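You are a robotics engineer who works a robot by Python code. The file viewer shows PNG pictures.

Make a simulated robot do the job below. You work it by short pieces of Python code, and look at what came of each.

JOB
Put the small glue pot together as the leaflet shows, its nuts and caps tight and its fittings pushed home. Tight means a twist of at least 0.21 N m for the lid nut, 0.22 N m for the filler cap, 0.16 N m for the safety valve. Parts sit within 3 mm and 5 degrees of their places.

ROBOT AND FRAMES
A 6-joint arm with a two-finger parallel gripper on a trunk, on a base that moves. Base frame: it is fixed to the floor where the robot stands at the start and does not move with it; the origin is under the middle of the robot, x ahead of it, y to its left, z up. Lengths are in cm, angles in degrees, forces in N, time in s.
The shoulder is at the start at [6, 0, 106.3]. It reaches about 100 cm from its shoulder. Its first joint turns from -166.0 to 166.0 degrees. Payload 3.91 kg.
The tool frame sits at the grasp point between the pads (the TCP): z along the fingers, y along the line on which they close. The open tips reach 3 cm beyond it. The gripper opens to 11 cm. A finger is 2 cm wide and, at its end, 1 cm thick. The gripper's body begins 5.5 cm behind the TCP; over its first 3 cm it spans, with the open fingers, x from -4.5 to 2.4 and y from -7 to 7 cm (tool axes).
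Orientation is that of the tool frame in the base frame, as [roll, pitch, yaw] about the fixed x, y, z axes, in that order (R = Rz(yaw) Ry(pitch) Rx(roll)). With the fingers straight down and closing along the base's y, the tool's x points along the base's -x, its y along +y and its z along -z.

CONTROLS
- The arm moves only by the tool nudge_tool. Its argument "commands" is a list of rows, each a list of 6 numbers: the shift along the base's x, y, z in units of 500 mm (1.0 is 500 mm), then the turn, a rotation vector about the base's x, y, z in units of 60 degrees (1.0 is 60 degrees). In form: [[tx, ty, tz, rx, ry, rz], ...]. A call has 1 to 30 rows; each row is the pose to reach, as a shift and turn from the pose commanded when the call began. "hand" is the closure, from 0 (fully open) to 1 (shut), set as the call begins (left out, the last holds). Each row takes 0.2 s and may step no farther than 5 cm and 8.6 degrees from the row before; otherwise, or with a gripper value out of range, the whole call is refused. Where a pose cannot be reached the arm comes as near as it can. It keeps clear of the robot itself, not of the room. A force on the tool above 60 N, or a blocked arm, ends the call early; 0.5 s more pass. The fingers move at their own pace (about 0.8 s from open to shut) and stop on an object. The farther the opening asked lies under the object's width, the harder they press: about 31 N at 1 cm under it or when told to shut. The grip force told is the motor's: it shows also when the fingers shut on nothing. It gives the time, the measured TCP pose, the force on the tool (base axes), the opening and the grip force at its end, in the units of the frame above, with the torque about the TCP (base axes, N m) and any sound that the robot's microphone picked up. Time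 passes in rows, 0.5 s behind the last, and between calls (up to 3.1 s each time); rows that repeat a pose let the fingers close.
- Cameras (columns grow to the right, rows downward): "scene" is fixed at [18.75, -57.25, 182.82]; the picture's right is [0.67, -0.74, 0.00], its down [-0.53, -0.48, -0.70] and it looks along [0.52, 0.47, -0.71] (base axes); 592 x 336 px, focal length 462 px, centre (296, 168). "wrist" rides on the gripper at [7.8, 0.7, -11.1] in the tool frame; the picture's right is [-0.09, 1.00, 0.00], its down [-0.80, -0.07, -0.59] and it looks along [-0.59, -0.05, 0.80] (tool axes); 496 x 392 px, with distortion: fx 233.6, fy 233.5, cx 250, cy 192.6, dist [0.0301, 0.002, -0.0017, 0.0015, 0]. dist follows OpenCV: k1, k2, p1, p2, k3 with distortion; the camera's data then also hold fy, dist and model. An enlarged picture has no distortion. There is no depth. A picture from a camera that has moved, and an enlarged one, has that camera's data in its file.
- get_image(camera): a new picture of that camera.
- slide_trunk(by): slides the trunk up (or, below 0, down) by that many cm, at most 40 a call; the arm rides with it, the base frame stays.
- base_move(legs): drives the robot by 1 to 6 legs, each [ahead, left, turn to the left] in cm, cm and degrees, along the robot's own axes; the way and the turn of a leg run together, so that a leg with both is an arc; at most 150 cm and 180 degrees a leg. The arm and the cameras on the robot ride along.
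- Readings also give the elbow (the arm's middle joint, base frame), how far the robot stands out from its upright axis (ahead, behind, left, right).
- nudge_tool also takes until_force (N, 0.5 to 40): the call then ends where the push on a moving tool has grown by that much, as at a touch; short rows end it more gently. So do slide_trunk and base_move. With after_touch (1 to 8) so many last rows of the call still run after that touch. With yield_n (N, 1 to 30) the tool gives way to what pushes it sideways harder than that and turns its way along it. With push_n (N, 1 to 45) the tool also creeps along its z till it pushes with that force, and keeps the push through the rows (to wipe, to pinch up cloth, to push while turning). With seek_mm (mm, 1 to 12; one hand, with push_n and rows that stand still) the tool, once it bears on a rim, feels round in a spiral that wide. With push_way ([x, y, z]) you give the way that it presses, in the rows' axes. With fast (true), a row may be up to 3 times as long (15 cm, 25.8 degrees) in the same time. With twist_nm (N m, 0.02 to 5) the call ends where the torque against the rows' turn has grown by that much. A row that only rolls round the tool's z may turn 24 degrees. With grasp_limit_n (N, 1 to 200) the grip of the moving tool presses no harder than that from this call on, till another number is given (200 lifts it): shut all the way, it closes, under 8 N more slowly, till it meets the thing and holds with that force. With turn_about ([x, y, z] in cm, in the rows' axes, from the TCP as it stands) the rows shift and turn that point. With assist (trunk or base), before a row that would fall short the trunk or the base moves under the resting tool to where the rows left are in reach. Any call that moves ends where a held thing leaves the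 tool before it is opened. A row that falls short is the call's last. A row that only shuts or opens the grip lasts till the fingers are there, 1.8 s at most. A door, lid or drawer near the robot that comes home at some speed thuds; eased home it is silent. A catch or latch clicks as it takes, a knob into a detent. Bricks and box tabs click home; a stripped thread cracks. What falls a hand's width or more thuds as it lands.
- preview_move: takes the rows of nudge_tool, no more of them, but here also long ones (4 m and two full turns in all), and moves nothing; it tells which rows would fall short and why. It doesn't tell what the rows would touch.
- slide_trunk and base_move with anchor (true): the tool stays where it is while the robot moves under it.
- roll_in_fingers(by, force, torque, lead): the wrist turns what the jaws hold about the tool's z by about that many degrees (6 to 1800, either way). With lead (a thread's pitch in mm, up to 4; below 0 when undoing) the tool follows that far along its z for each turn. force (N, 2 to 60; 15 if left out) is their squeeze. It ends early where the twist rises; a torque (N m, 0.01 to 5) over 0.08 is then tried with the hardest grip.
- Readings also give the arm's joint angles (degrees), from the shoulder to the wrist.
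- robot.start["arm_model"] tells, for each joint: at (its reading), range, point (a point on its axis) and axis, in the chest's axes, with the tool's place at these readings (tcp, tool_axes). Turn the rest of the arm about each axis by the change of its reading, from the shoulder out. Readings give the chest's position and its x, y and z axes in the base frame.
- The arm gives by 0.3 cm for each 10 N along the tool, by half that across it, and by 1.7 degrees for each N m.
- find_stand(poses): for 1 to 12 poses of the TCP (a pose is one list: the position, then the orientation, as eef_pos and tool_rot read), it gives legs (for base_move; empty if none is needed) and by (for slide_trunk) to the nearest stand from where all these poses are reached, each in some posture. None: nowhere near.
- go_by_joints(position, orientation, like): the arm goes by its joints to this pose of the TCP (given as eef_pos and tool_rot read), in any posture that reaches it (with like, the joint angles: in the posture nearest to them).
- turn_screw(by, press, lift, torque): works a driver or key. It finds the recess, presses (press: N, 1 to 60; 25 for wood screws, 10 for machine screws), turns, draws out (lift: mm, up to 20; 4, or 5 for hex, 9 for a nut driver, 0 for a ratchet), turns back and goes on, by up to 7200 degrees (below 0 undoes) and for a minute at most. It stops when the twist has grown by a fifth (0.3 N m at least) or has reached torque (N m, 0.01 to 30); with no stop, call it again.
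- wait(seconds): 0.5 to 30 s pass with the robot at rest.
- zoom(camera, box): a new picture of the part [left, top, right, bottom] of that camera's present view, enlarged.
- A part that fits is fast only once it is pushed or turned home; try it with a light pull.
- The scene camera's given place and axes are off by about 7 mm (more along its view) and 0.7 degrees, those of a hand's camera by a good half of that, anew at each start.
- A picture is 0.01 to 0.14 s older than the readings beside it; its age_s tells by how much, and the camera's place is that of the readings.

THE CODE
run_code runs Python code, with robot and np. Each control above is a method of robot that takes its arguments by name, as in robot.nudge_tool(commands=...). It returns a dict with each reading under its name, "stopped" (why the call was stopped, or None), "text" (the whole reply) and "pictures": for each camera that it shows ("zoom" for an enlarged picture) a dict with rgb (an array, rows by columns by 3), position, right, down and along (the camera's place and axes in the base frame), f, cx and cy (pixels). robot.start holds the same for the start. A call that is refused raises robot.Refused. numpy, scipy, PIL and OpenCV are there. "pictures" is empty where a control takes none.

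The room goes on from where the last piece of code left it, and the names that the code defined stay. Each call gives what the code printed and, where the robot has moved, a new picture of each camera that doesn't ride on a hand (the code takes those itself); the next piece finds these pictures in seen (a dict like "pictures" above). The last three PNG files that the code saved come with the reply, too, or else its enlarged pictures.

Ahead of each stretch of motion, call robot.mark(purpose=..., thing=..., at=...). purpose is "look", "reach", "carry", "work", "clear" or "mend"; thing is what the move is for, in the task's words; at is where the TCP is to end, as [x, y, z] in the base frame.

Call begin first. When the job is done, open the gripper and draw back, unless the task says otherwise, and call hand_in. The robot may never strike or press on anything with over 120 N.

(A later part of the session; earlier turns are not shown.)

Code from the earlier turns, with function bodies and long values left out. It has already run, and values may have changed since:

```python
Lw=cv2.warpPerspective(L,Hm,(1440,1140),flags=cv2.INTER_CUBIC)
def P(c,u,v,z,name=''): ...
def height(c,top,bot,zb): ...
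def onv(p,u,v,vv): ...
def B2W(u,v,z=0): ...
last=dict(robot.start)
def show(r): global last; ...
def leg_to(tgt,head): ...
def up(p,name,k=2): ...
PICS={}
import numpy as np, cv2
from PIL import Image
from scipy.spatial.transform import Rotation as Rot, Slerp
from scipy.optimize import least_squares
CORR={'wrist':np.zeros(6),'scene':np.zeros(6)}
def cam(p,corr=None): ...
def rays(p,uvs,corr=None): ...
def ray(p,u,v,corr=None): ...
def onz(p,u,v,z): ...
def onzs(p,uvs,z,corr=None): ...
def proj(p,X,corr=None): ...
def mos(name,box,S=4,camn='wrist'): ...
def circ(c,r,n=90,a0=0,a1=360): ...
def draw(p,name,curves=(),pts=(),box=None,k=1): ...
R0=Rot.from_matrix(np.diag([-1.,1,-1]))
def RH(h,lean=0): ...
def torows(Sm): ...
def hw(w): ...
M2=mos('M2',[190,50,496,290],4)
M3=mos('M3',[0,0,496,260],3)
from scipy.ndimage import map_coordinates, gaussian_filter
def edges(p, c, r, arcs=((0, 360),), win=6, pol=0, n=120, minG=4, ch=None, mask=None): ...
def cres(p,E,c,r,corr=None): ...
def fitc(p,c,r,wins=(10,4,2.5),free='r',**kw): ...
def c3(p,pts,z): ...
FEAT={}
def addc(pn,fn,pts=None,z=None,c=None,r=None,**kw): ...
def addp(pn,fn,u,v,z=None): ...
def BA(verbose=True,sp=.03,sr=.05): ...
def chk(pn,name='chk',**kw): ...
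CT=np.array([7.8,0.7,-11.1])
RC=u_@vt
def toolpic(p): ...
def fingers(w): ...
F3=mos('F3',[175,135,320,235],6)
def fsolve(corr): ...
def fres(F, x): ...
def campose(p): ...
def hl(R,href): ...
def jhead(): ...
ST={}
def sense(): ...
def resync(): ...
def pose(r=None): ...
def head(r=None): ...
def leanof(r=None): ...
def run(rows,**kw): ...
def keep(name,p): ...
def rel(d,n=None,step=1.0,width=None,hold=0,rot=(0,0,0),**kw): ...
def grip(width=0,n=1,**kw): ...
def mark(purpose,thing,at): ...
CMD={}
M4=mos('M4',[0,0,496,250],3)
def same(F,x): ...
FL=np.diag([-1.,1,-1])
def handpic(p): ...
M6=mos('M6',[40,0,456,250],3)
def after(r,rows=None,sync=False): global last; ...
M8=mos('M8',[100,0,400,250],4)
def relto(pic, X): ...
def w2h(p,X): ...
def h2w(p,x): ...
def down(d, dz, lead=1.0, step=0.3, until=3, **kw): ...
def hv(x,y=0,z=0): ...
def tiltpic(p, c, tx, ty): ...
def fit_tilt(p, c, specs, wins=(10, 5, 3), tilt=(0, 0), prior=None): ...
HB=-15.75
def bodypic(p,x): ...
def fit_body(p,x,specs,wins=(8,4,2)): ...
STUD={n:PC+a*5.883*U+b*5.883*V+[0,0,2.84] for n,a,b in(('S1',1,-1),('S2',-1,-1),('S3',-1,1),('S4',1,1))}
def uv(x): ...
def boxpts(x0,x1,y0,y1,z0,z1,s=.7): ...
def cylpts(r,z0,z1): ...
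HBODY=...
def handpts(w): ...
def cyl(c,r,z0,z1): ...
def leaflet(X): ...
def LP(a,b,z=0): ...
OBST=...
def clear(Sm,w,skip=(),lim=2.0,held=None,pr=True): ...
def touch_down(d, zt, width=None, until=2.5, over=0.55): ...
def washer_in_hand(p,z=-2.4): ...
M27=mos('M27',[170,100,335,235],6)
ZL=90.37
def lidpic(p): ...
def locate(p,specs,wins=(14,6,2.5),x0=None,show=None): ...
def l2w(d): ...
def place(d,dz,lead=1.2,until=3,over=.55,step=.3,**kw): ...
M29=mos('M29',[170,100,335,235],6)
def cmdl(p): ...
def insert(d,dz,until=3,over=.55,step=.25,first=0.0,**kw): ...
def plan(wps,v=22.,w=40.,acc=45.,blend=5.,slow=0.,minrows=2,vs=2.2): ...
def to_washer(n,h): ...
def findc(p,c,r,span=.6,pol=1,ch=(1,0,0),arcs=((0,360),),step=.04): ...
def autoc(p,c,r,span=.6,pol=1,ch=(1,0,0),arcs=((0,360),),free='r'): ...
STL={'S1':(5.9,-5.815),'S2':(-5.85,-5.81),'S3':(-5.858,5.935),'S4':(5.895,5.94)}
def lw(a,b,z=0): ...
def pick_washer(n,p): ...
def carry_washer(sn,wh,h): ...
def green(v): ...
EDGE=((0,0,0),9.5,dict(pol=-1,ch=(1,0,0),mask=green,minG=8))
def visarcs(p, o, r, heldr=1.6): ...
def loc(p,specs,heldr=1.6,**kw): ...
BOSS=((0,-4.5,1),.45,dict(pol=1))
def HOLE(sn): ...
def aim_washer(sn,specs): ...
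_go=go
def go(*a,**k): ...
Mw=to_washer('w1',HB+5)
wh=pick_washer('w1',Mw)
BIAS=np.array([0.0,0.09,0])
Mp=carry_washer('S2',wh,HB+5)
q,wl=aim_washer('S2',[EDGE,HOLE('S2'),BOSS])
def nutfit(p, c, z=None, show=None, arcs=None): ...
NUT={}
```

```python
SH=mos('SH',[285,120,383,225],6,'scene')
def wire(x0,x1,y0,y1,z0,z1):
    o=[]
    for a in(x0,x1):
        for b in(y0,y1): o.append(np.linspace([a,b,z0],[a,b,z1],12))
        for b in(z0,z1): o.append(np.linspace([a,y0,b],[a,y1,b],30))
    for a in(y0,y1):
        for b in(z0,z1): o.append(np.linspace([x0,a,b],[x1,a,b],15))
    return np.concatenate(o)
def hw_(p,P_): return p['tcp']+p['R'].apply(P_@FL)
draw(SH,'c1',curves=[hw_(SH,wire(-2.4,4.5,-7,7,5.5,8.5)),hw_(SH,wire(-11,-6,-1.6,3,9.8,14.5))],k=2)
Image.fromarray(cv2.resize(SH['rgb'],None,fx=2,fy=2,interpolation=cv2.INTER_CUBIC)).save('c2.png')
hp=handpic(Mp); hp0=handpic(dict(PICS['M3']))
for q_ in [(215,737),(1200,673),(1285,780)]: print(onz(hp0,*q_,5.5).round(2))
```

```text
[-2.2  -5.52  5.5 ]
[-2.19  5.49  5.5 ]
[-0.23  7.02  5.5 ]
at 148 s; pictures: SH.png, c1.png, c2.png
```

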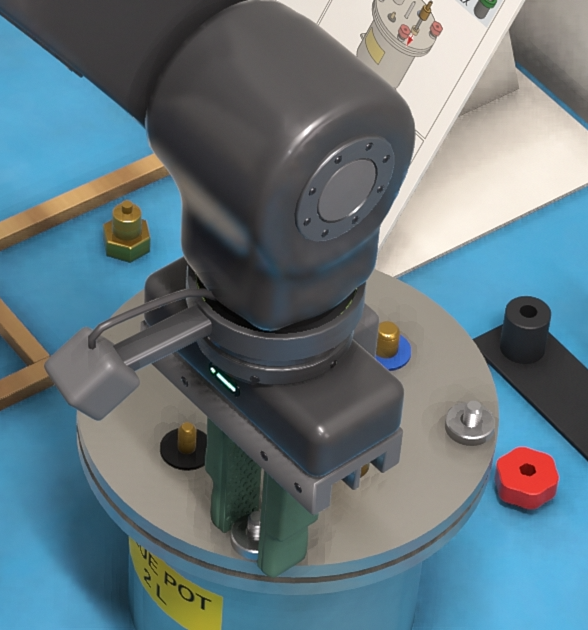

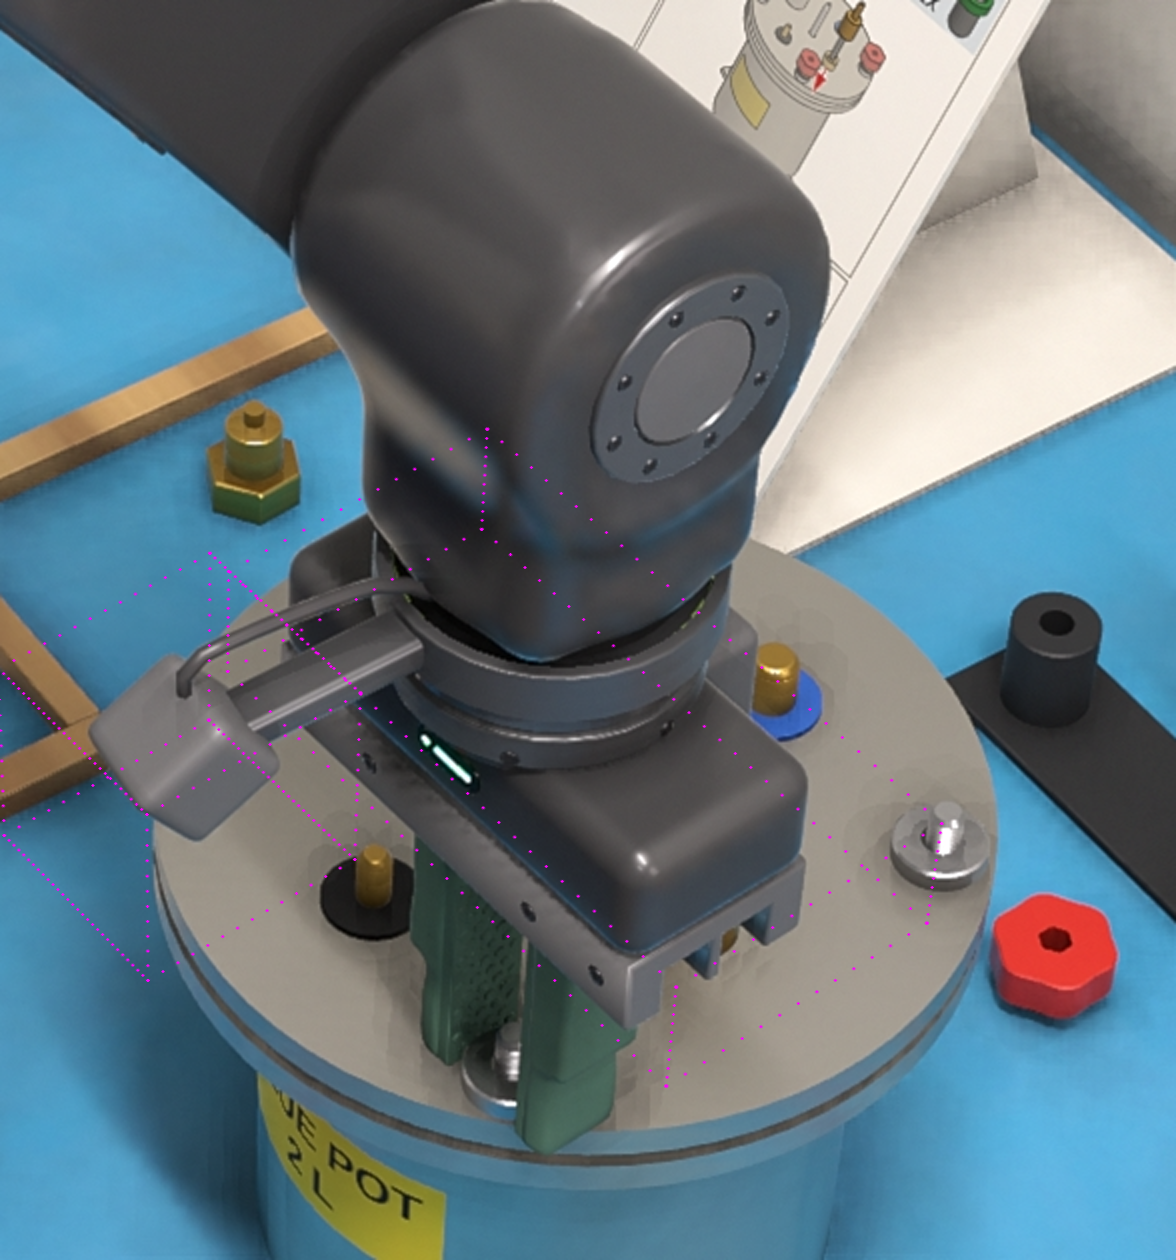

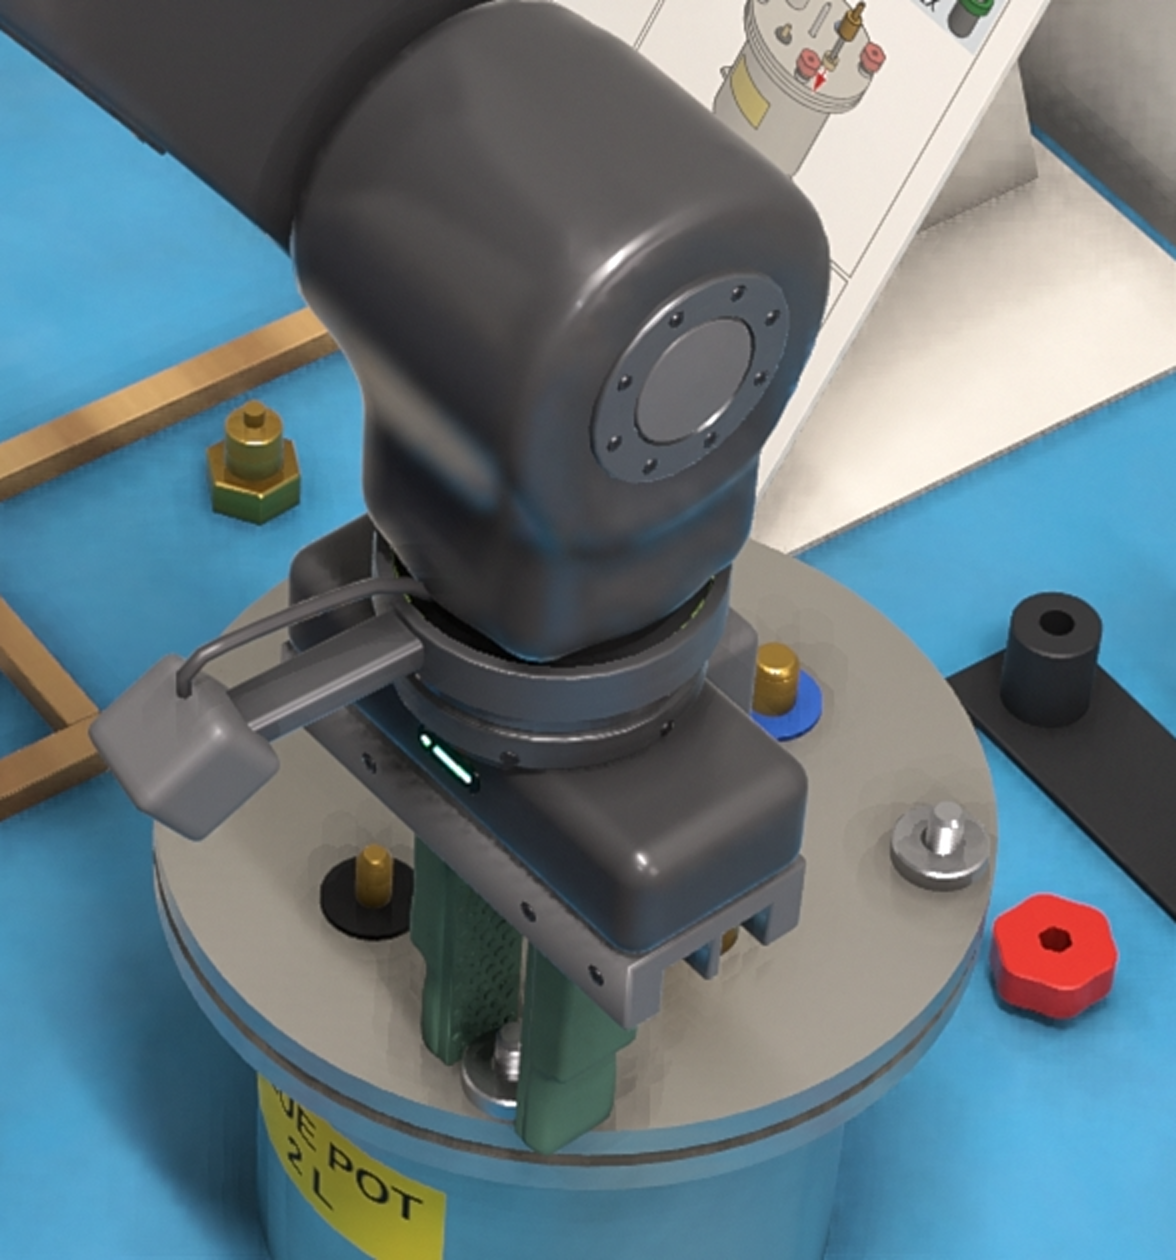

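```python
CRh=FL@RC; CTh=FL@(CT+RC@CORR['wrist'][:3]); print(CTh)
camw=lambda P_:CTh+P_@CRh.T
draw(SH,'c1',curves=[hw_(SH,wire(-2.3,2.3,-5.55,5.55,5.5,10)),hw_(SH,wire(2.3,4.5,-1.4,1.4,7.5,10)),hw_(SH,camw(wire(-1.5,1.5,-1.5,1.5,-2.2,0))),hw_(SH,circ([0,0,13],3.8,60)),hw_(SH,circ([0,0,20.5],5.5,60))],k=2)
roof=np.concatenate([np.linspace([2.4,s*5.6,z],[4.5,s*1.4,z],10) for s in(-1,1) for z in np.arange(7.3,10.2,.6)])
HBODY={'body':np.r_[boxpts(-2.4,2.4,-5.6,5.6,5.5,10.1,.6),boxpts(2.3,4.5,-1.4,1.4,7.3,10.1),roof],'cam':np.r_[camw(boxpts(-1.6,1.6,-1.6,1.6,-2.3,.1,.5)),boxpts(-7.5,-3,-.2,1.4,11.2,13)],'wrist':np.r_[cylpts(3.9,10,14),cylpts(5.2,14,17),cylpts(6.2,17,26)]}
tt=FEAT['tubeT']; f1,f2,f3=cyl(tt,.45,76,93.2),cyl(tt,1.27,89,91.9),cyl(tt,1.25,76,79.4)
OBST['tube']=lambda X:np.minimum(np.minimum(f1(X),f2(X)),f3(X))
for k,v in STUD.items(): OBST['w'+k]=cyl(v,1.1,90,91)
for n in NUT:
    c=NUT[n]['c']; row=[]
    for h in np.arange(-180,180,10):
        b=clear([np.r_[c[:2],z,h,0] for z in(79.8,81,82,83,84,86,88,91,94)],4.0,skip=(n,),lim=3,pr=False); m=min(list(b.items())+[(('',''),(3,))],key=lambda x:x[1][0]); row.append((int(h),m[1][0],m[0][0][:1]+'-'+m[0][1]))
    print(n,'flat headings',[round((NUT[n]['ph']+60*k+180)%360-180) for k in range(6)],[r for r in row if r[1]>-.6 and r[1]<3])
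```

```text
[-7.87767755  1.25285389 10.88208161]
nutA flat headings [51, 111, 171, -129, -69, -9] [(-120, 2.79, 'c-lid'), (-110, 1.25, 'c-wS1'), (-100, 0.51, 'c-lid'), (-90, 0.04, 'c-lid'), (-80, 0.05, 'c-lid'), (-70, 0.02, 'c-lid'), (-60, 0.02, 'c-lid'), (-50, 0.69, 'c-lid'), (-40, 1.87, 'c-lid')]
nutB flat headings [2, 62, 122, -178, -118, -58] [(-120, -0.47, 'b-lid'), (-110, -0.24, 'b-lid'), (-100, -0.47, 'b-lid'), (-70, -0.31, 'b-lid'), (-60, 0.29, 'b-lid'), (-50, 0.67, 'b-lid'), (-40, 0.65, 'b-lid'), (-30, 0.69, 'b-lid'), (-20, 0.86, 'b-lid'), (-10, 0.69, 'b-lid'), (0, 0.65, 'b-lid'), (10, 0.67, 'b-lid'), (20, 0.3, 'b-lid'), (30, -0.31, 'b-lid'), (60, -0.47, 'b-lid'), (70, -0.24, 'b-lid'), (80, -0.47, 'b-lid'), (110, -0.31, 'b-lid'), (120, 0.02, 'c-lid')]
nutC flat headings [48, 108, 168, -132, -72, -12] [(-170, -0.35, 'c-tube'), (-160, -0.18, 'b-lid'), (-70, -0.55, 'b-lid'), (-60, -0.54, 'c-lid'), (110, -0.55, 'b-lid'), (120, 0.06, 'b-lid'), (130, 0.34, 'b-lid'), (140, 0.28, 'b-lid'), (150, 0.06, 'c-tube')]
nutD flat headings [53, 113, 173, -127, -67, -7] [(-120, 0.17, 'w-wall'), (-110, 0.17, 'w-wall'), (-100, 0.17, 'w-wall'), (-90, 0.17, 'w-wall'), (-80, 0.17, 'w-wall'), (-70, 0.17, 'w-wall'), (-60, 0.17, 'w-wall'), (-50, 0.17, 'w-wall'), (-40, 0.18, 'w-wall'), (-30, -0.01, 'c-tube'), (10, 0.12, 'c-tube'), (20, 0.17, 'w-wall'), (30, 0.17, 'w-wall'), (40, 0.17, 'w-wall'), (50, 0.17, 'w-wall'), (60, 0.17, 'w-wall'), (70, 0.17, 'w-wall'), (80, 0.18, 'w-wall'), (90, 0.18, 'w-wall'), (100, 0.18, 'w-wall'), (110, 0.05, 'c-wall')]
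at 148 s; pictures: c1.png
```

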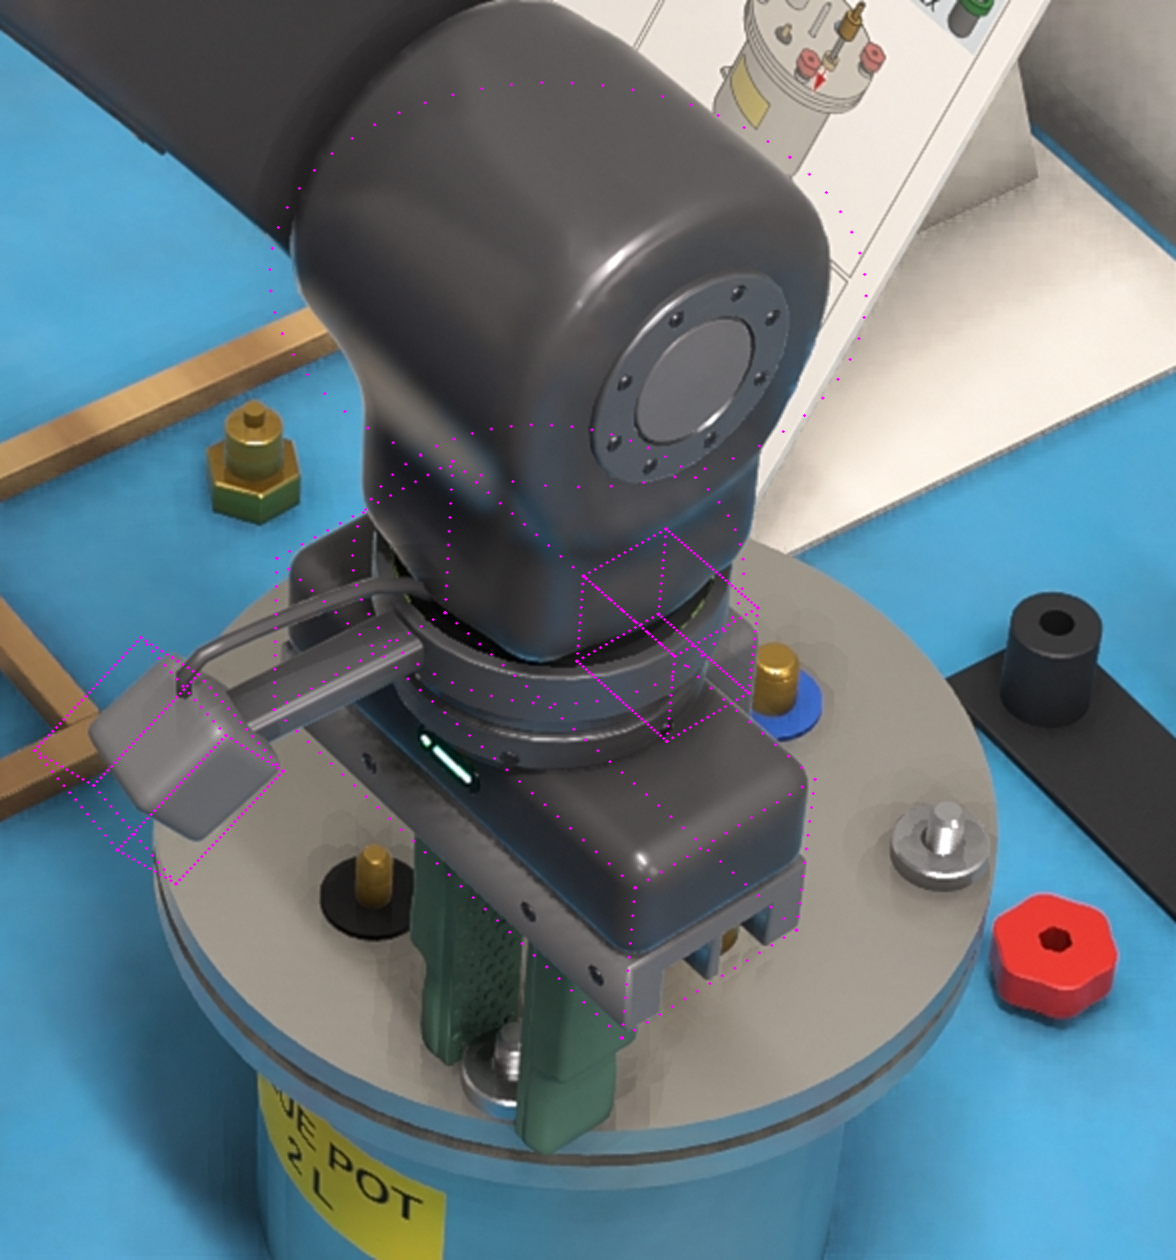

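```python
def RH(h,lean=0,roll=0): return Rot.from_euler('z',h,degrees=True)*Rot.from_euler('y',-lean,degrees=True)*Rot.from_euler('x',roll,degrees=True)*R0
HBODY['wrist']=np.r_[cylpts(3.9,10,14),cylpts(4.9,14,17),cylpts(5.6,17,26)]
def clear(Sm,w,skip=(),lim=2.0,held=None,pr=True):
    best={}; HP=handpts(w)
    if held is not None: HP['held']=held
    for q in Sm:
        R=RH(*q[3:])
        for hn,P_ in HP.items():
            X=R.apply(P_@FL)+q[:3]
            for on,f in OBST.items():
                if on in skip: continue
                d=f(X).min()
                if d<best.get((hn,on),(lim,))[0]: best[(hn,on)]=(round(float(d),2),np.round(q[:3],1).tolist())
    if pr: print('clear',best)
    return best
def search(n,c,zg,w,hs,rolls,leans=(0,),skip=()):
    out=[]
    for h in hs:
        for ro in rolls:
            for le in leans:
                upv=RH(h,le,ro).apply([0,0,-1]); g=np.r_[c[:2],zg]
                b=clear([np.r_[g+upv*(2.5+s),h,le,ro] for s in(0,1.5,3,5,7,10)],w,skip=(n,*skip),lim=3,pr=False)
                m=sorted([(v[0],k[0]+'-'+k[1]) for k,v in b.items()])+[(3,'')]; out.append((m[0][0],round(h),ro,le,m[:2]))
    out.sort(key=lambda x:-x[0]+.02*abs(x[2])); return out
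for n in('nutB','nutC','nutD'):
    hs=[(NUT[n]['ph']+60*k+180)%360-180 for k in range(6)]
    print(n)
    for o in search(n,NUT[n]['c'],77.4,4.0,hs,(-12,-8,-4,0,4,8,12))[:6]: print('  ',o)
```

```text
nutB
   (1.74, 62, -12, 0, [(1.74, 'body-lid'), (3, '')])
   (1.74, -118, 12, 0, [(1.74, 'body-lid'), (3, '')])
   (1.41, 122, -12, 0, [(1.41, 'body-lid'), (2.26, 'cam-lid')])
   (1.41, -58, 12, 0, [(1.41, 'body-lid'), (2.42, 'fing-reg')])
   (1.0, 2, -4, 0, [(1.0, 'body-lid'), (1.11, 'fing-reg')])
   (1.06, 62, -8, 0, [(1.06, 'body-lid'), (2.9, 'fing-lid')])
nutC
   (0.87, 168, -12, 0, [(0.87, 'body-lid'), (0.93, 'cam-tube')])
   (0.02, 168, -8, 0, [(0.02, 'cam-tube'), (0.63, 'body-lid')])
   (-0.27, 108, 4, 0, [(-0.27, 'body-tube'), (-0.16, 'body-lid')])
   (-0.33, 168, 8, 0, [(-0.33, 'cam-tube'), (0.26, 'body-lid')])
   (-0.25, 168, 12, 0, [(-0.25, 'cam-tube'), (0.26, 'body-lid')])
   (-0.65, 108, 0, 0, [(-0.65, 'body-lid'), (-0.29, 'body-tube')])
nutD
   (1.4, -67, 8, 0, [(1.4, 'body-wall'), (1.7, 'wrist-tube')])
   (1.15, 113, -8, 0, [(1.15, 'body-tube'), (1.2, 'cam-wall')])
   (1.16, -67, 12, 0, [(1.16, 'wrist-tube'), (1.72, 'cam-tube')])
   (0.94, -67, 4, 0, [(0.94, 'body-wall'), (1.85, 'wrist-wall')])
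   (0.49, -67, 0, 0, [(0.49, 'body-wall'), (0.78, 'wrist-wall')])
   (0.67, 113, -12, 0, [(0.67, 'body-tube'), (1.13, 'wrist-tube')])
at 148 s; pictures: none, as the robot has not moved
```

```python
for o in search('nutC',NUT['nutC']['c'],77.5,4.0,range(120,156,5),(-16,-12,-8,-4,0,4))[:10]: print('  ',o)
for o in search('nutC',NUT['nutC']['c'],77.5,4.0,range(-180,-140,5),(16,12,8,4,0))[:6]: print('  ',o)
for o in search('nutC',NUT['nutC']['c'],77.5,4.0,range(-80,20,10),(-16,-8,0,8,16))[:6]: print('  ',o)
for o in search('nutD',NUT['nutD']['c'],77.5,4.0,range(20,120,10),(-8,-4,0,4))[:8]: print('  ',o)
```

```text
(0.49, 135, 4, 0, [(0.49, 'wrist-tube'), (0.54, 'cam-tube')])
   (0.34, 130, 0, 0, [(0.34, 'body-lid'), (0.91, 'wrist-tube')])
   (0.41, 130, 4, 0, [(0.41, 'wrist-tube'), (0.68, 'body-lid')])
   (0.41, 155, -4, 0, [(0.41, 'cam-tube'), (0.48, 'body-lid')])
   (0.32, 135, 0, 0, [(0.32, 'body-lid'), (0.91, 'wrist-tube')])
   (0.47, 155, -8, 0, [(0.47, 'body-lid'), (1.12, 'wrist-lid')])
   (0.3, 145, 0, 0, [(0.3, 'body-lid'), (0.56, 'cam-tube')])
   (0.28, 140, 0, 0, [(0.28, 'body-lid'), (0.9, 'wrist-tube')])
   (0.35, 150, -4, 0, [(0.35, 'body-lid'), (0.93, 'cam-tube')])
   (0.25, 125, 0, 0, [(0.25, 'body-lid'), (0.91, 'wrist-tube')])
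   (-0.05, -165, 0, 0, [(-0.05, 'cam-tube'), (0.11, 'body-lid')])
   (-0.15, -170, 0, 0, [(-0.15, 'cam-tube'), (0.28, 'body-lid')])
   (-0.18, -160, 0, 0, [(-0.18, 'body-lid'), (0.39, 'cam-tube')])
   (-0.12, -170, 4, 0, [(-0.12, 'body-lid'), (0.01, 'cam-tube')])
   (-0.14, -175, 4, 0, [(-0.14, 'cam-tube'), (-0.05, 'body-lid')])
   (-0.27, -180, 4, 0, [(-0.27, 'cam-tube'), (-0.03, 'body-lid')])
   (-0.54, -60, 0, 0, [(-0.54, 'cam-lid'), (-0.14, 'body-tube')])
   (-0.55, -70, 0, 0, [(-0.55, 'body-lid'), (-0.55, 'body-tube')])
   (-0.55, -50, 0, 0, [(-0.55, 'cam-lid'), (0.09, 'body-tube')])
   (-0.55, -40, 0, 0, [(-0.55, 'cam-lid'), (0.01, 'cam-wS4')])
   (-0.55, -30, 0, 0, [(-0.55, 'cam-lid'), (-0.08, 'cam-rstub')])
   (-0.55, -20, 0, 0, [(-0.55, 'cam-lid'), (-0.25, 'cam-rstub')])
   (1.09, 30, -4, 0, [(1.09, 'body-wall'), (1.65, 'cam-tube')])
   (1.0, 110, -8, 0, [(1.0, 'body-tube'), (1.37, 'body-wall')])
   (0.86, 110, -4, 0, [(0.86, 'cam-wall'), (0.88, 'body-wall')])
   (0.77, 20, 0, 0, [(0.77, 'wrist-wall'), (1.15, 'body-wall')])
   (0.84, 40, -4, 0, [(0.84, 'body-tube'), (0.86, 'body-wall')])
   (0.68, 30, 0, 0, [(0.68, 'body-wall'), (0.77, 'wrist-wall')])
   (0.73, 100, -4, 0, [(0.73, 'body-tube'), (0.8, 'body-wall')])
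   (0.7, 70, -4, 0, [(0.7, 'body-tube'), (1.17, 'body-wall')])
at 148 s; pictures: none, as the robot has not moved
```

```python
def rollof(): return hl(CMD['R'],CMD['h'])[2]
def plan(wps,v=22.,w=40.,acc=45.,blend=5.,slow=0.,minrows=2,vs=2.2):
    p,R=pose(); Q=[np.r_[p,head(),leanof(),rollof()]]
    for q in wps:
        q=list(q)+[None]*(6-len(q)); Q.append(np.array([np.nan if a is None else a for a in q],float))
    Q=np.array(Q); s=np.r_[0,np.cumsum(np.linalg.norm(np.diff(Q[:,:3],axis=0),axis=1)+1e-3)]
    for c in (3,4,5):
        if c>3 and np.isnan(Q[-1,c]): Q[-1,c]=0
        ok=~np.isnan(Q[:,c]); Q[:,c]=np.interp(s,s[ok],Q[ok,c])
    D=[Q[0]]; bl=np.broadcast_to(blend,(max(1,len(Q)-2),))
    for i in range(1,len(Q)-1):
        a,b=s[i]-s[i-1],s[i+1]-s[i]
        A=Q[i]+(Q[i-1]-Q[i])*min(bl[i-1]/a,.5 if i>1 else .7); B=Q[i]+(Q[i+1]-Q[i])*min(bl[i-1]/b,.5 if i<len(Q)-2 else .7)
        D+=list(np.linspace(D[-1],A,20)[1:])
        D+=[(1-t)**2*A+2*t*(1-t)*Q[i]+t*t*B for t in np.linspace(0,1,20)[1:]]
    D+=list(np.linspace(D[-1],Q[-1],40)[1:]); D=np.array(D); d=np.diff(D,axis=0)
    m=np.r_[0,np.cumsum(np.maximum(np.linalg.norm(d[:,:3],axis=1),np.linalg.norm(d[:,3:],axis=1)*v/w)+1e-9)]; Lm=m[-1]
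    ss=np.linspace(0,Lm,4001); sm=(ss[1:]+ss[:-1])/2; rem=Lm-sm
    vv=np.minimum(v,np.minimum(np.sqrt(2*acc*sm),np.sqrt(2*acc*rem)))
    if slow: vv=np.minimum(vv,np.sqrt(vs**2+2*acc*np.maximum(0,rem-slow)))
    tt=np.r_[0,np.cumsum(np.diff(ss)/vv)]; n=max(minrows,int(np.ceil(tt[-1]/0.2)))
    sr=np.interp(np.linspace(0,tt[-1],n+1)[1:],tt,ss)
    return np.array([np.interp(sr,m,D[:,c]) for c in range(6)]).T
def torows(Sm):
    p,R=pose(); rows=[]; prev=np.zeros(3)
    for q in Sm:
        rv=(RH(*q[3:])*R.inv()).as_rotvec(); a=np.linalg.norm(rv)
        if a>1e-6:
            c=[rv+rv/a*2*np.pi*k for k in(-1,0,1)]; rv=min(c,key=lambda x:np.linalg.norm(x-prev))
        prev=rv; rows.append([float(x) for x in np.r_[(q[:3]-p)/50,np.degrees(rv)/60]])
    return rows
def go(wps,width=None,v=23.,w=41.,acc=45.,blend=5.,hold=0,pre=0,slow=0.,held=None,skip=(),minclear=.1,dry=False,**kw):
    Sm=plan(wps,v,w,acc,blend,slow); k=1.0
    while len(Sm)+hold+pre>30: k*=1.04; Sm=plan(wps,v*k,w*k,acc*k,blend,slow)
    rows=torows(Sm); d=np.diff(np.r_[[np.zeros(6)],rows],axis=0)
    if np.linalg.norm(d[:,:3],axis=1).max()*50>4.95 or np.linalg.norm(d[:,3:],axis=1).max()*60>8.55: kw['fast']=True; print('fast rows',round(k,2),len(rows))
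    full=np.r_[[np.r_[CMD['p'],head(),leanof(),rollof()]],Sm]; dense=np.concatenate([np.linspace(full[i],full[i+1],4)[1:] for i in range(len(Sm))])
    b=clear(dense,last['gripper_width'] if width is None else width,skip=skip,lim=1.5,held=held)
    rows=[[0.]*6]*pre+rows+[rows[-1]]*hold
    t=robot.preview_move(commands=rows)['text']
    if dry: print(t); return
    if b and min(x[0] for x in b.values())<minclear: raise RuntimeError('clearance')
    if 'every row is in reach' not in t: print('PREVIEW',t); raise RuntimeError('reach')
    if width is not None: kw['hand']=hw(width)
    return run(rows,**kw)
c=NUT['nutA']['c']; h=111; p=CMD['p'].copy()
mark('reach','lid nut',[c[0],c[1],79.9])
go([(p[0],p[1],98,CMD['h']),(c[0],c[1],96,h-25),(c[0],c[1],88,h),(c[0],c[1],82.6,h)],width=4.2,pre=1,w=65,blend=[2.5,6,3],slow=.8,skip=('wS2',))
Mn=mos('Mn',[185,105,310,205],6)
print(nutfit(Mn,np.r_[c[:2],78.05]),Mn['tcp'])
```

```text
fast rows 1.0 16
clear {('fing', 'lid'): (0.21, [79.3, -13.9, 93.6])}
t 152.4 cmd [ 88.11 -28.94  82.6 ] cam [ 88.16 -28.74  82.69] read [88.05, -28.83, 82.65] h,lean,roll [110.85   0.34   0.13] | F [0.5, 0.4, -0.5] M [0.04, -0.03, -0.03] w 4.19 g 0.0 j7 -138.1
(array([ 88.22402041, -28.8813285 ,  78.05      ]), np.float64(50.812052449854846), np.float64(0.4120859562950715), np.float64(0.019362543289049156)) [ 88.16121277 -28.73963657  82.69456039]
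at 152 s; pictures: scene, Mn.png
```

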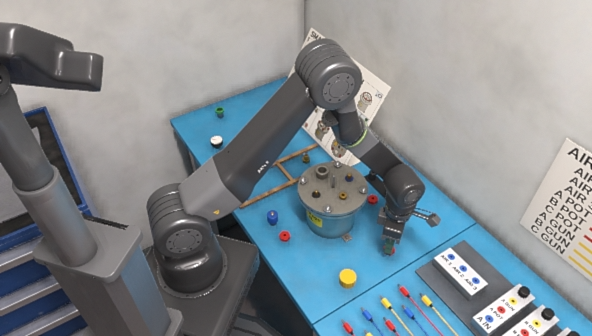

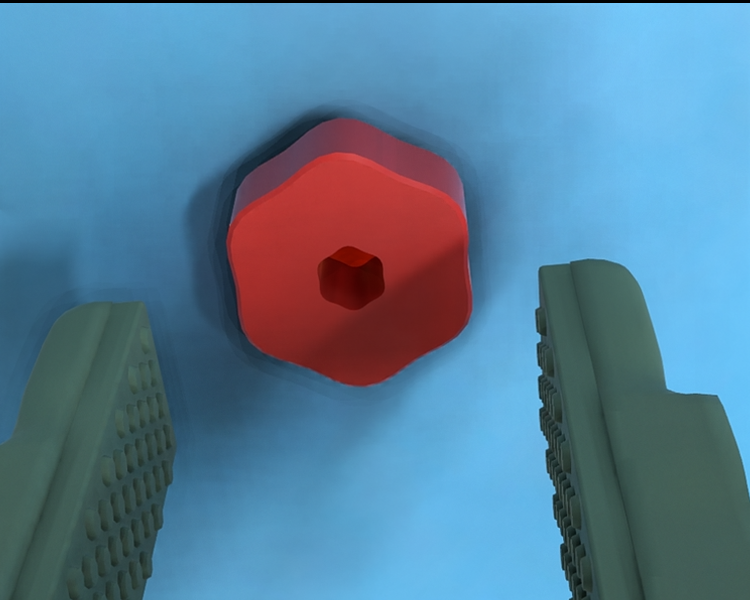

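```python
def pick_nut(n,p,zt=79.6,gain=.8,shift=(0,0,0)):
    c,ph,_,_=nutfit(p,np.r_[NUT[n]['c'][:2],78.03]); tip=h2w(p,[0,0,-2.3]); d=(c-tip)*gain+shift
    tg=np.r_[CMD['p'][:2]+d[:2],zt]
    go([(*tg,CMD['h'],leanof(),rollof())],v=6,skip=(n,))
    grip(0); m=mos('Mh',[205,135,288,215],6)
    z=78.03-m['tcp'][2]; o=nutfit(handpic(m),[0,0,z]); print('in hand',o); return o[0]
nh=pick_nut('nutA',Mn)
def hv2(x,h): a=np.radians(h); return np.array([x[0]*np.cos(a)-x[1]*np.sin(a),x[0]*np.sin(a)+x[1]*np.cos(a),0])
def carry_nut(sn,nh,h,first,zc=99.3,skip=()):
    tg=lw(*STL[sn])-hv2(nh,h)-BIAS; zt=ZL+1.55+.35+(2.0-nh[2])
    mark('carry','lid nut',[tg[0],tg[1],zt-.8])
    go(first+[(tg[0],tg[1],zc,h,0,0),(tg[0],tg[1],zt,h,0,0)],blend=2.5,slow=1.5,w=55,held=np.r_[circ([0,0,nh[2]-2],1.1,12),circ([0,0,nh[2]-1.4],1.7,12)],skip=skip)
    return mos('Mp',[110,70,400,235],4)
OBST.pop('nutA'); p=CMD['p'].copy()
Mp=carry_nut('S2',nh,141,[(p[0],p[1],98.5,125,0,0)])
```

```text
clear {}
t 153.7 cmd [ 88.17 -29.05  79.6 ] cam [ 88.27 -29.01  79.42] read [88.13, -28.97, 79.41] h,lean,roll [110.76   0.37   0.2 ] | F [0.4, 0.4, 0.2] M [0.0, 0.01, -0.01] w 4.19 g 0.0 j7 -138.2
t 154.9 cmd [ 88.17 -29.05  79.6 ] cam [ 88.16 -28.96  79.54] read [88.15, -28.93, 79.55] h,lean,roll [110.81   0.15   0.25] | F [-0.2, 0.2, -1.0] M [-0.01, -0.01, -0.02] w 3.1 g 30.5 j7 -138.0
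   > mean force: [0.26, -0.15, -0.17]
in hand (array([-0.0698856 ,  0.01179645, -1.50731731]), np.float64(58.90503945443264), np.float64(0.4012679448078127), np.float64(0.018508866946512992))
clear {('held', 'S2'): (0.75, [79.2, -13.7, 95.8]), ('held', 'wS2'): (1.27, [79.2, -13.7, 95.8]), ('fing', 'S2'): (1.43, [79.2, -13.7, 95.8])}
t 158.0 cmd [ 79.22 -13.75  95.78] cam [ 79.31 -13.56  95.74] read [79.19, -13.73, 95.65] h,lean,roll [140.45   0.45   0.07] | F [0.7, -0.3, 0.4] M [0.05, -0.01, -0.02] w 3.1 g 30.9 j7 -153.1
at 158 s; pictures: scene, Mh.png, Mp.png
```

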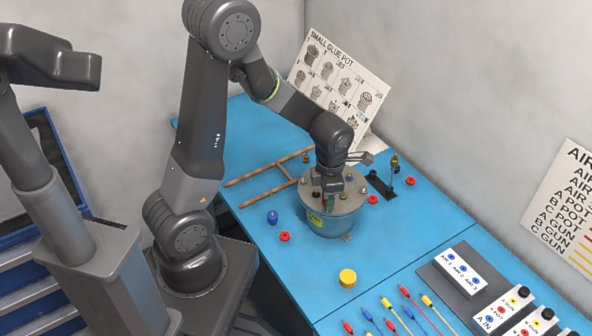

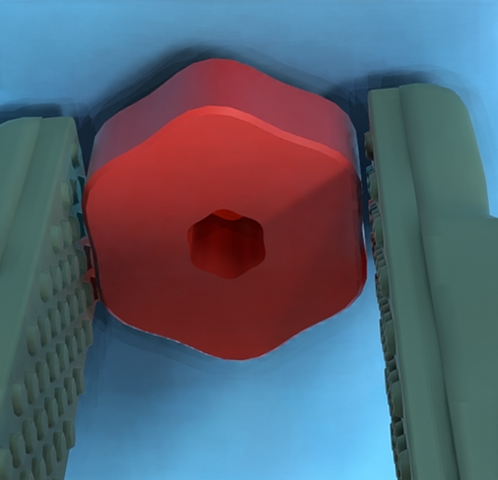

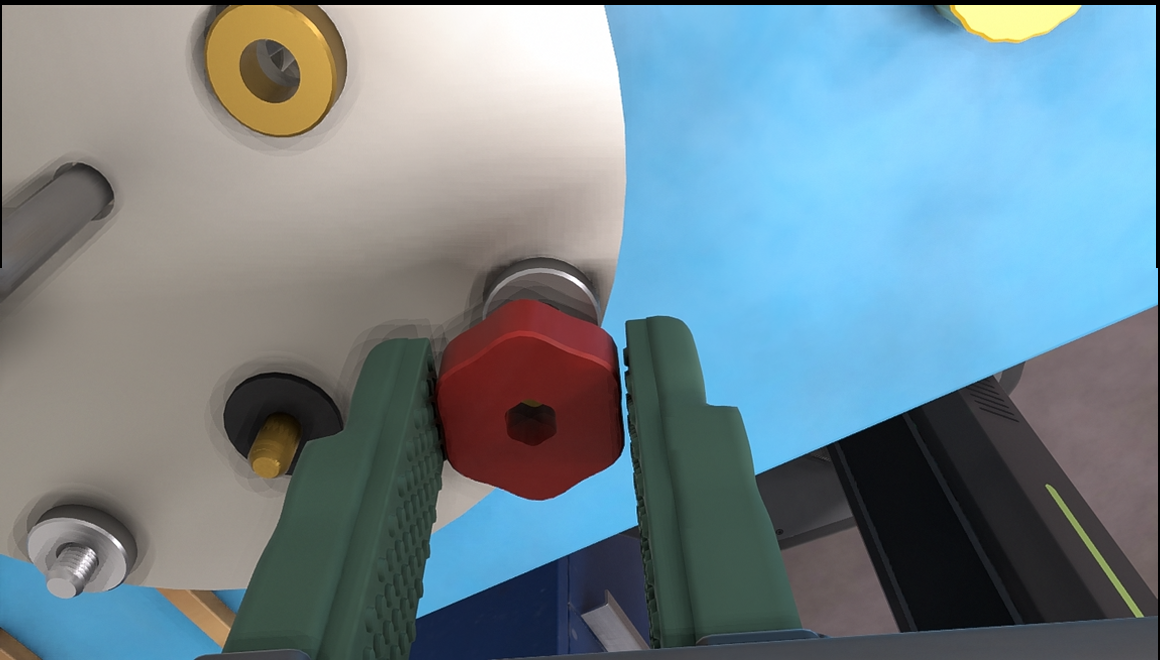

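```python
def nutout(p,c,ph,arcs):
    # mean radius of the far outline of the top face (no side face shows there)
    G=p['_g']; Rr=G[...,0]-.5*G[...,1]-.5*G[...,2]; a=np.radians(np.concatenate([np.arange(a0,a1,3.) for a0,a1 in arcs])); u=np.c_[np.cos(a),np.sin(a),0*a]
    rr=np.arange(1.3,1.9,.005); q=proj(p,(c+rr[None,:,None]*u[:,None,:]).reshape(-1,3))
    v=map_coordinates(Rr,[q[:,1],q[:,0]],order=1).reshape(len(a),-1); g=v[:,:-6]-v[:,6:]; r=rr[3:-3][g.argmax(1)]
    A_=np.c_[np.ones(len(a)),np.cos(6*(a-np.radians(ph)))]; return least_squares(lambda x:A_@x-r,[1.6,.08],loss='cauchy',f_scale=.01).x
for p in (Mn,M4,M3,F3,M29,M27,M8,M6):
    for n in NUT:
        c=np.r_[NUT[n]['c'][:2],78.03]; u_=proj(p,c)
        if 120<u_[0]<p['rgb'].shape[1]-120 and 100<u_[1]<p['rgb'].shape[0]-120 and p['rgb'][int(u_[1])-0,int(u_[0])+30,0]>1.8*p['rgb'][int(u_[1]),int(u_[0])+30,1]:
            c,ph,r_,_=nutfit(p,c); d=c-cam(p)[0]; a=np.degrees(np.arctan2(d[1],d[0])); print(n,round(np.linalg.norm(d),1),round(r_,3),nutout(p,c,ph,[(a-60,a+60)]).round(3))
hp=handpic(Mp); c,ph,r_,_=nutfit(hp,nh); print(c,r_,nutout(hp,c,ph,[(-60,60)]))
q=loc(Mp,[EDGE,BOSS,((0,-4.5,1),.993,dict(pol=0)),((-5.885,5.935,1.55),.3,dict(pol=-1))],heldr=1.8,show='c1')
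print('nut',q['tool']+q['Rt'].apply(FL@c),'foot',q['tool']+q['Rt'].apply(FL@(c-[0,0,2])),STL['S2'],q['tool']-cmdl(Mp))
```

```text
nutA 17.4 0.413 [1.467 0.075]
nutA 25.5 0.41 [1.488 0.074]
nutA 34.5 0.404 [1.507 0.073]
nutC 39.4 0.41 [1.472 0.073]
[-0.0699677  -0.00142789 -1.50731731] 0.40902673585196375 [1.45290187 0.07354235]
locate [-0.042 -0.067  0.034] [(18, 0.29), (71, 0.42), (37, 0.81), (70, 0.97)]
nut [-5.87333297 -5.75894159  3.89667509] foot [-5.88847439 -5.75474313  1.89673682] (-5.88, -5.825) [-0.01138763  0.13802174 -0.00282588]
at 158 s; pictures: c1.png
```

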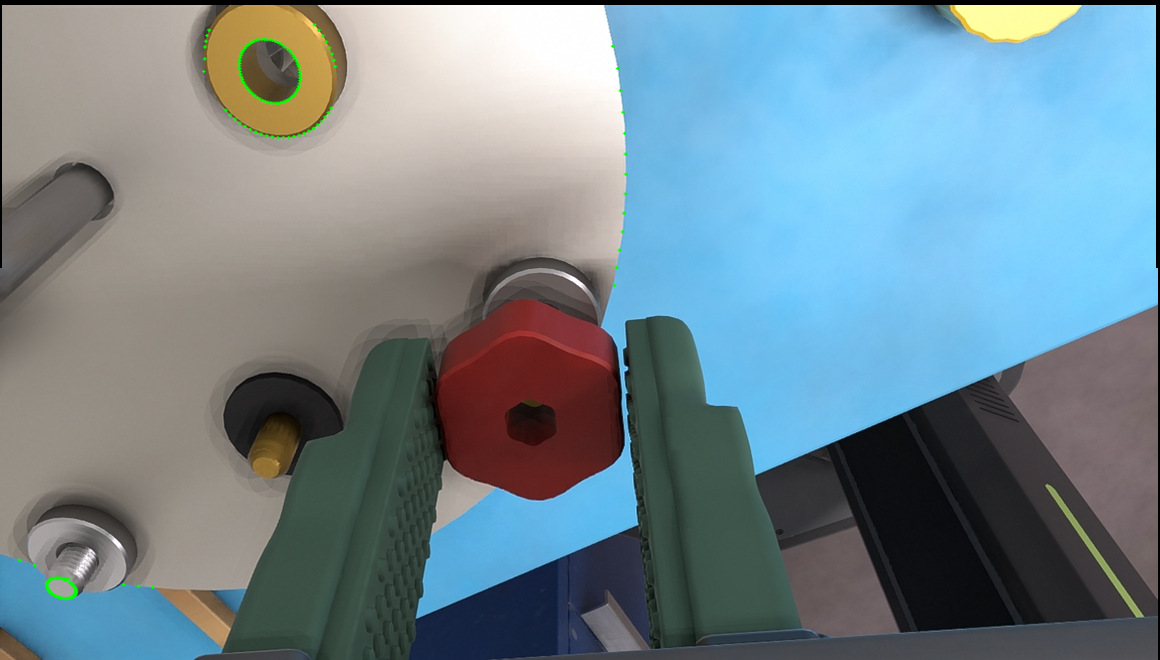

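```python
foot=q['tool']+q['Rt'].apply(FL@(c-[0,0,2])); nh=c
g=insert(l2w(np.array(STL['S2'])-foot[:2])*.7,foot[2]-.6,first=.1,until=6,step=.15,over=.2)
def lidloc(specs,name='Mq',heldr=1.8,**k):
    p=mos(name,[110,70,400,235],4); q=loc(p,specs,heldr=heldr,**k); print('tool in lid frame',q['tool'].round(3),'minus cmd',(q['tool']-cmdl(p)).round(3)); return p,q
Mq,q2=lidloc([EDGE,BOSS,((-5.885,5.935,1.55),.3,dict(pol=-1))])
c2=nutfit(handpic(Mq),nh); print(c2,'foot',q2['tool']+q2['Rt'].apply(FL@(c2[0]-[0,0,2])))
SH=mos('SH',[290,175,388,230],6,'scene')
```

```text
t 159.8 cmd [ 79.22 -13.8   95.31] cam [ 79.22 -13.59  95.27] read [79.07, -13.76, 95.4] h,lean,roll [140.48   0.32  -0.  ] | F [0.3, -0.2, 2.2] M [-0.02, 0.01, 0.01] w 3.1 g 30.6 j7 -153.0
   > stopped in row 7: the force on the tool changed by as much as was asked; the commanded pose now lies on the row's line, as far along as the tool got
went down 0.47 of 1.3
locate [-0.044 -0.065  0.176] [(15, 0.22), (71, 0.45), (69, 0.54)]
tool in lid frame [-6.003 -5.784  5.08 ] minus cmd [-0.094  0.138  0.138]
(array([-0.07017027, -0.00102703, -1.50731731]), np.float64(0.02085400795507612), np.float64(0.4081217700867281), np.float64(0.02050461144115012)) foot [-5.95606587 -5.80321467  1.57211193]
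at 160 s; pictures: scene, Mq.png, SH.png
```

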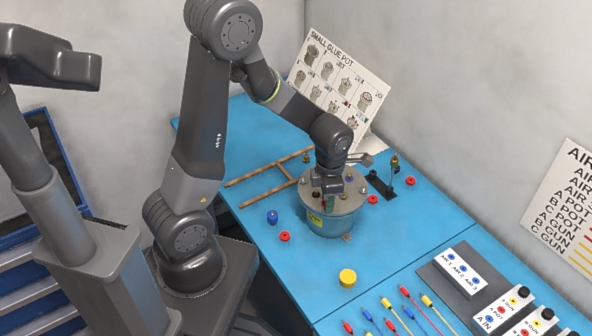

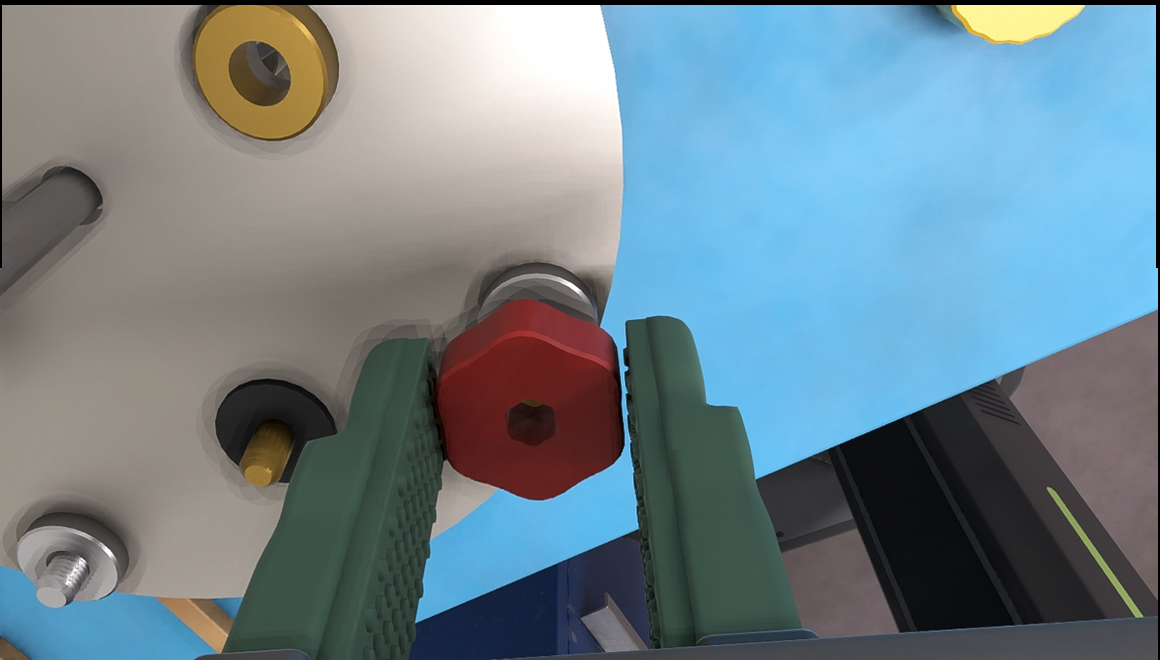

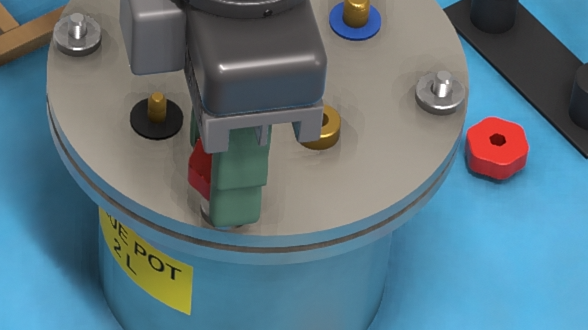

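```python
g=insert(l2w([0.07,-0.02]),.97,first=0,until=8,step=.15,over=.2)
Mq,q2=lidloc([EDGE,BOSS,((-5.885,5.935,1.55),.3,dict(pol=-1))])
c2=nutfit(handpic(Mq),nh); print(c2,'foot',q2['tool']+q2['Rt'].apply(FL@(c2[0]-[0,0,2])))
```

```text
t 161.7 cmd [ 79.28 -13.83  94.85] cam [ 79.34 -13.71  94.88] read [79.18, -13.74, 94.78] h,lean,roll [140.5    0.27   0.02] | F [-0.1, -0.9, -2.1] M [-0.04, 0.01, 0.0] w 3.1 g 31.2 j7 -153.1
   > stopped in row 7: the force on the tool changed by as much as was asked; the commanded pose now lies on the row's line, as far along as the tool got
went down 0.47 of 0.97
locate [-0.05  -0.032  0.028] [(15, 0.38), (71, 0.41), (71, 0.47)]
tool in lid frame [-5.859 -5.835  4.535] minus cmd [-0.02   0.107  0.059]
(array([-0.09313068,  0.00116686, -1.50731731]), np.float64(0.7948668660905246), np.float64(0.40483146193141417), np.float64(0.01899114705990267)) foot [-5.78982123 -5.86863219  1.02730368]
at 162 s; pictures: scene, Mq.png
```

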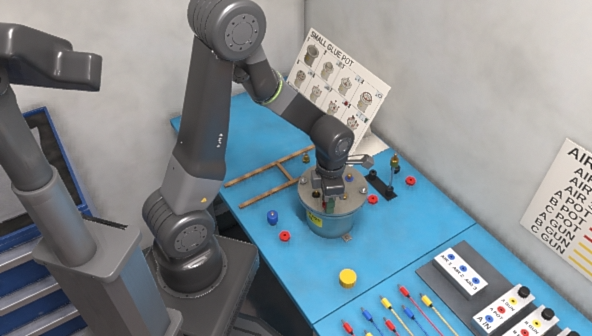

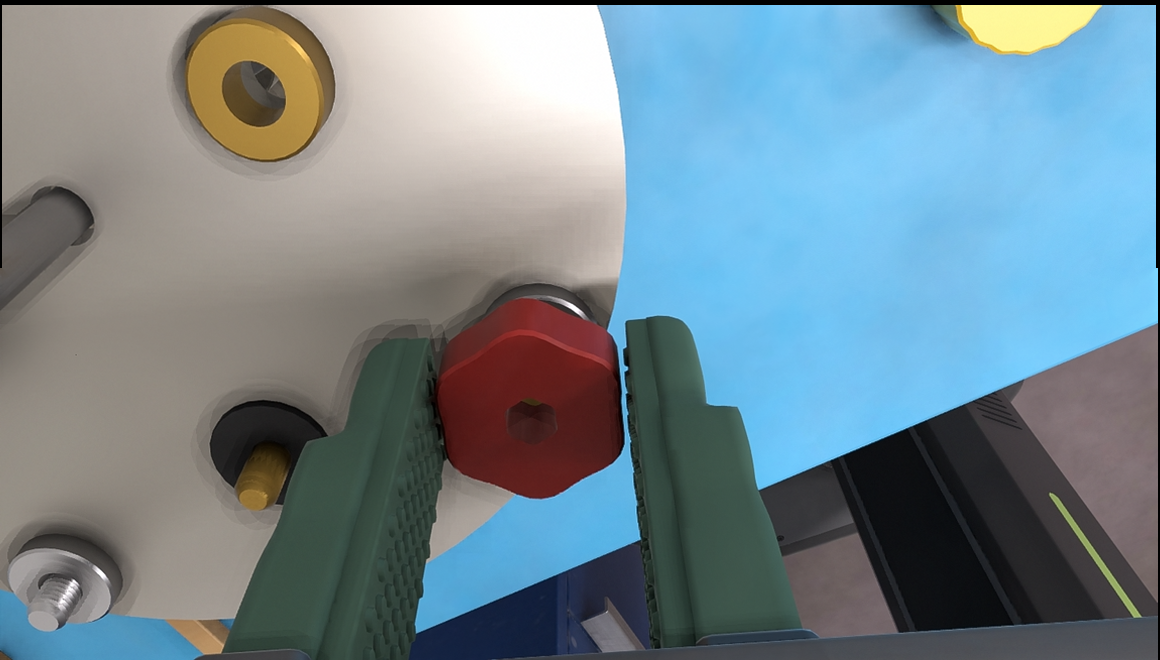

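```python
def turn(deg,about=None,rate=20,ramp=True,**kw):
    steps=[rate*.5] if ramp else []
    while sum(steps)<abs(deg)-1e-6: steps.append(min(rate,abs(deg)-sum(steps)))
    a=np.cumsum(steps)*np.sign(deg); ax=-CMD['R'].apply([0,0,1])
    rows=[[0,0,0]+[float(x) for x in ax*t/60] for t in a]
    if about is not None: kw['turn_about']=[float(x) for x in hv(about[0],about[1])]
    h0=CMD['h']; z0=ST['p'][2]; r=run(rows,**kw); print('turned',round(CMD['h']-h0,1),'sank',round(z0-ST['p'][2],2)); return r
mark('work','lid nut',CMD['p']-[0,0,.4])
turn(-318,about=c2[0],push_n=4,twist_nm=.12)
Mq=mos('Mq',[110,70,400,235],4)
```

```text
t 165.5 cmd [ 79.21 -13.81  94.79] cam [ 79.2  -13.82  94.78] read [79.25, -13.81, 94.82] h,lean,roll [-176.99    0.28   -0.04] | F [1.4, 1.6, 2.3] M [0.0, 0.01, -0.01] w 3.1 g 30.9 j7 164.7
turned -318.0 sank 0.1
at 166 s; pictures: scene, Mq.png
```

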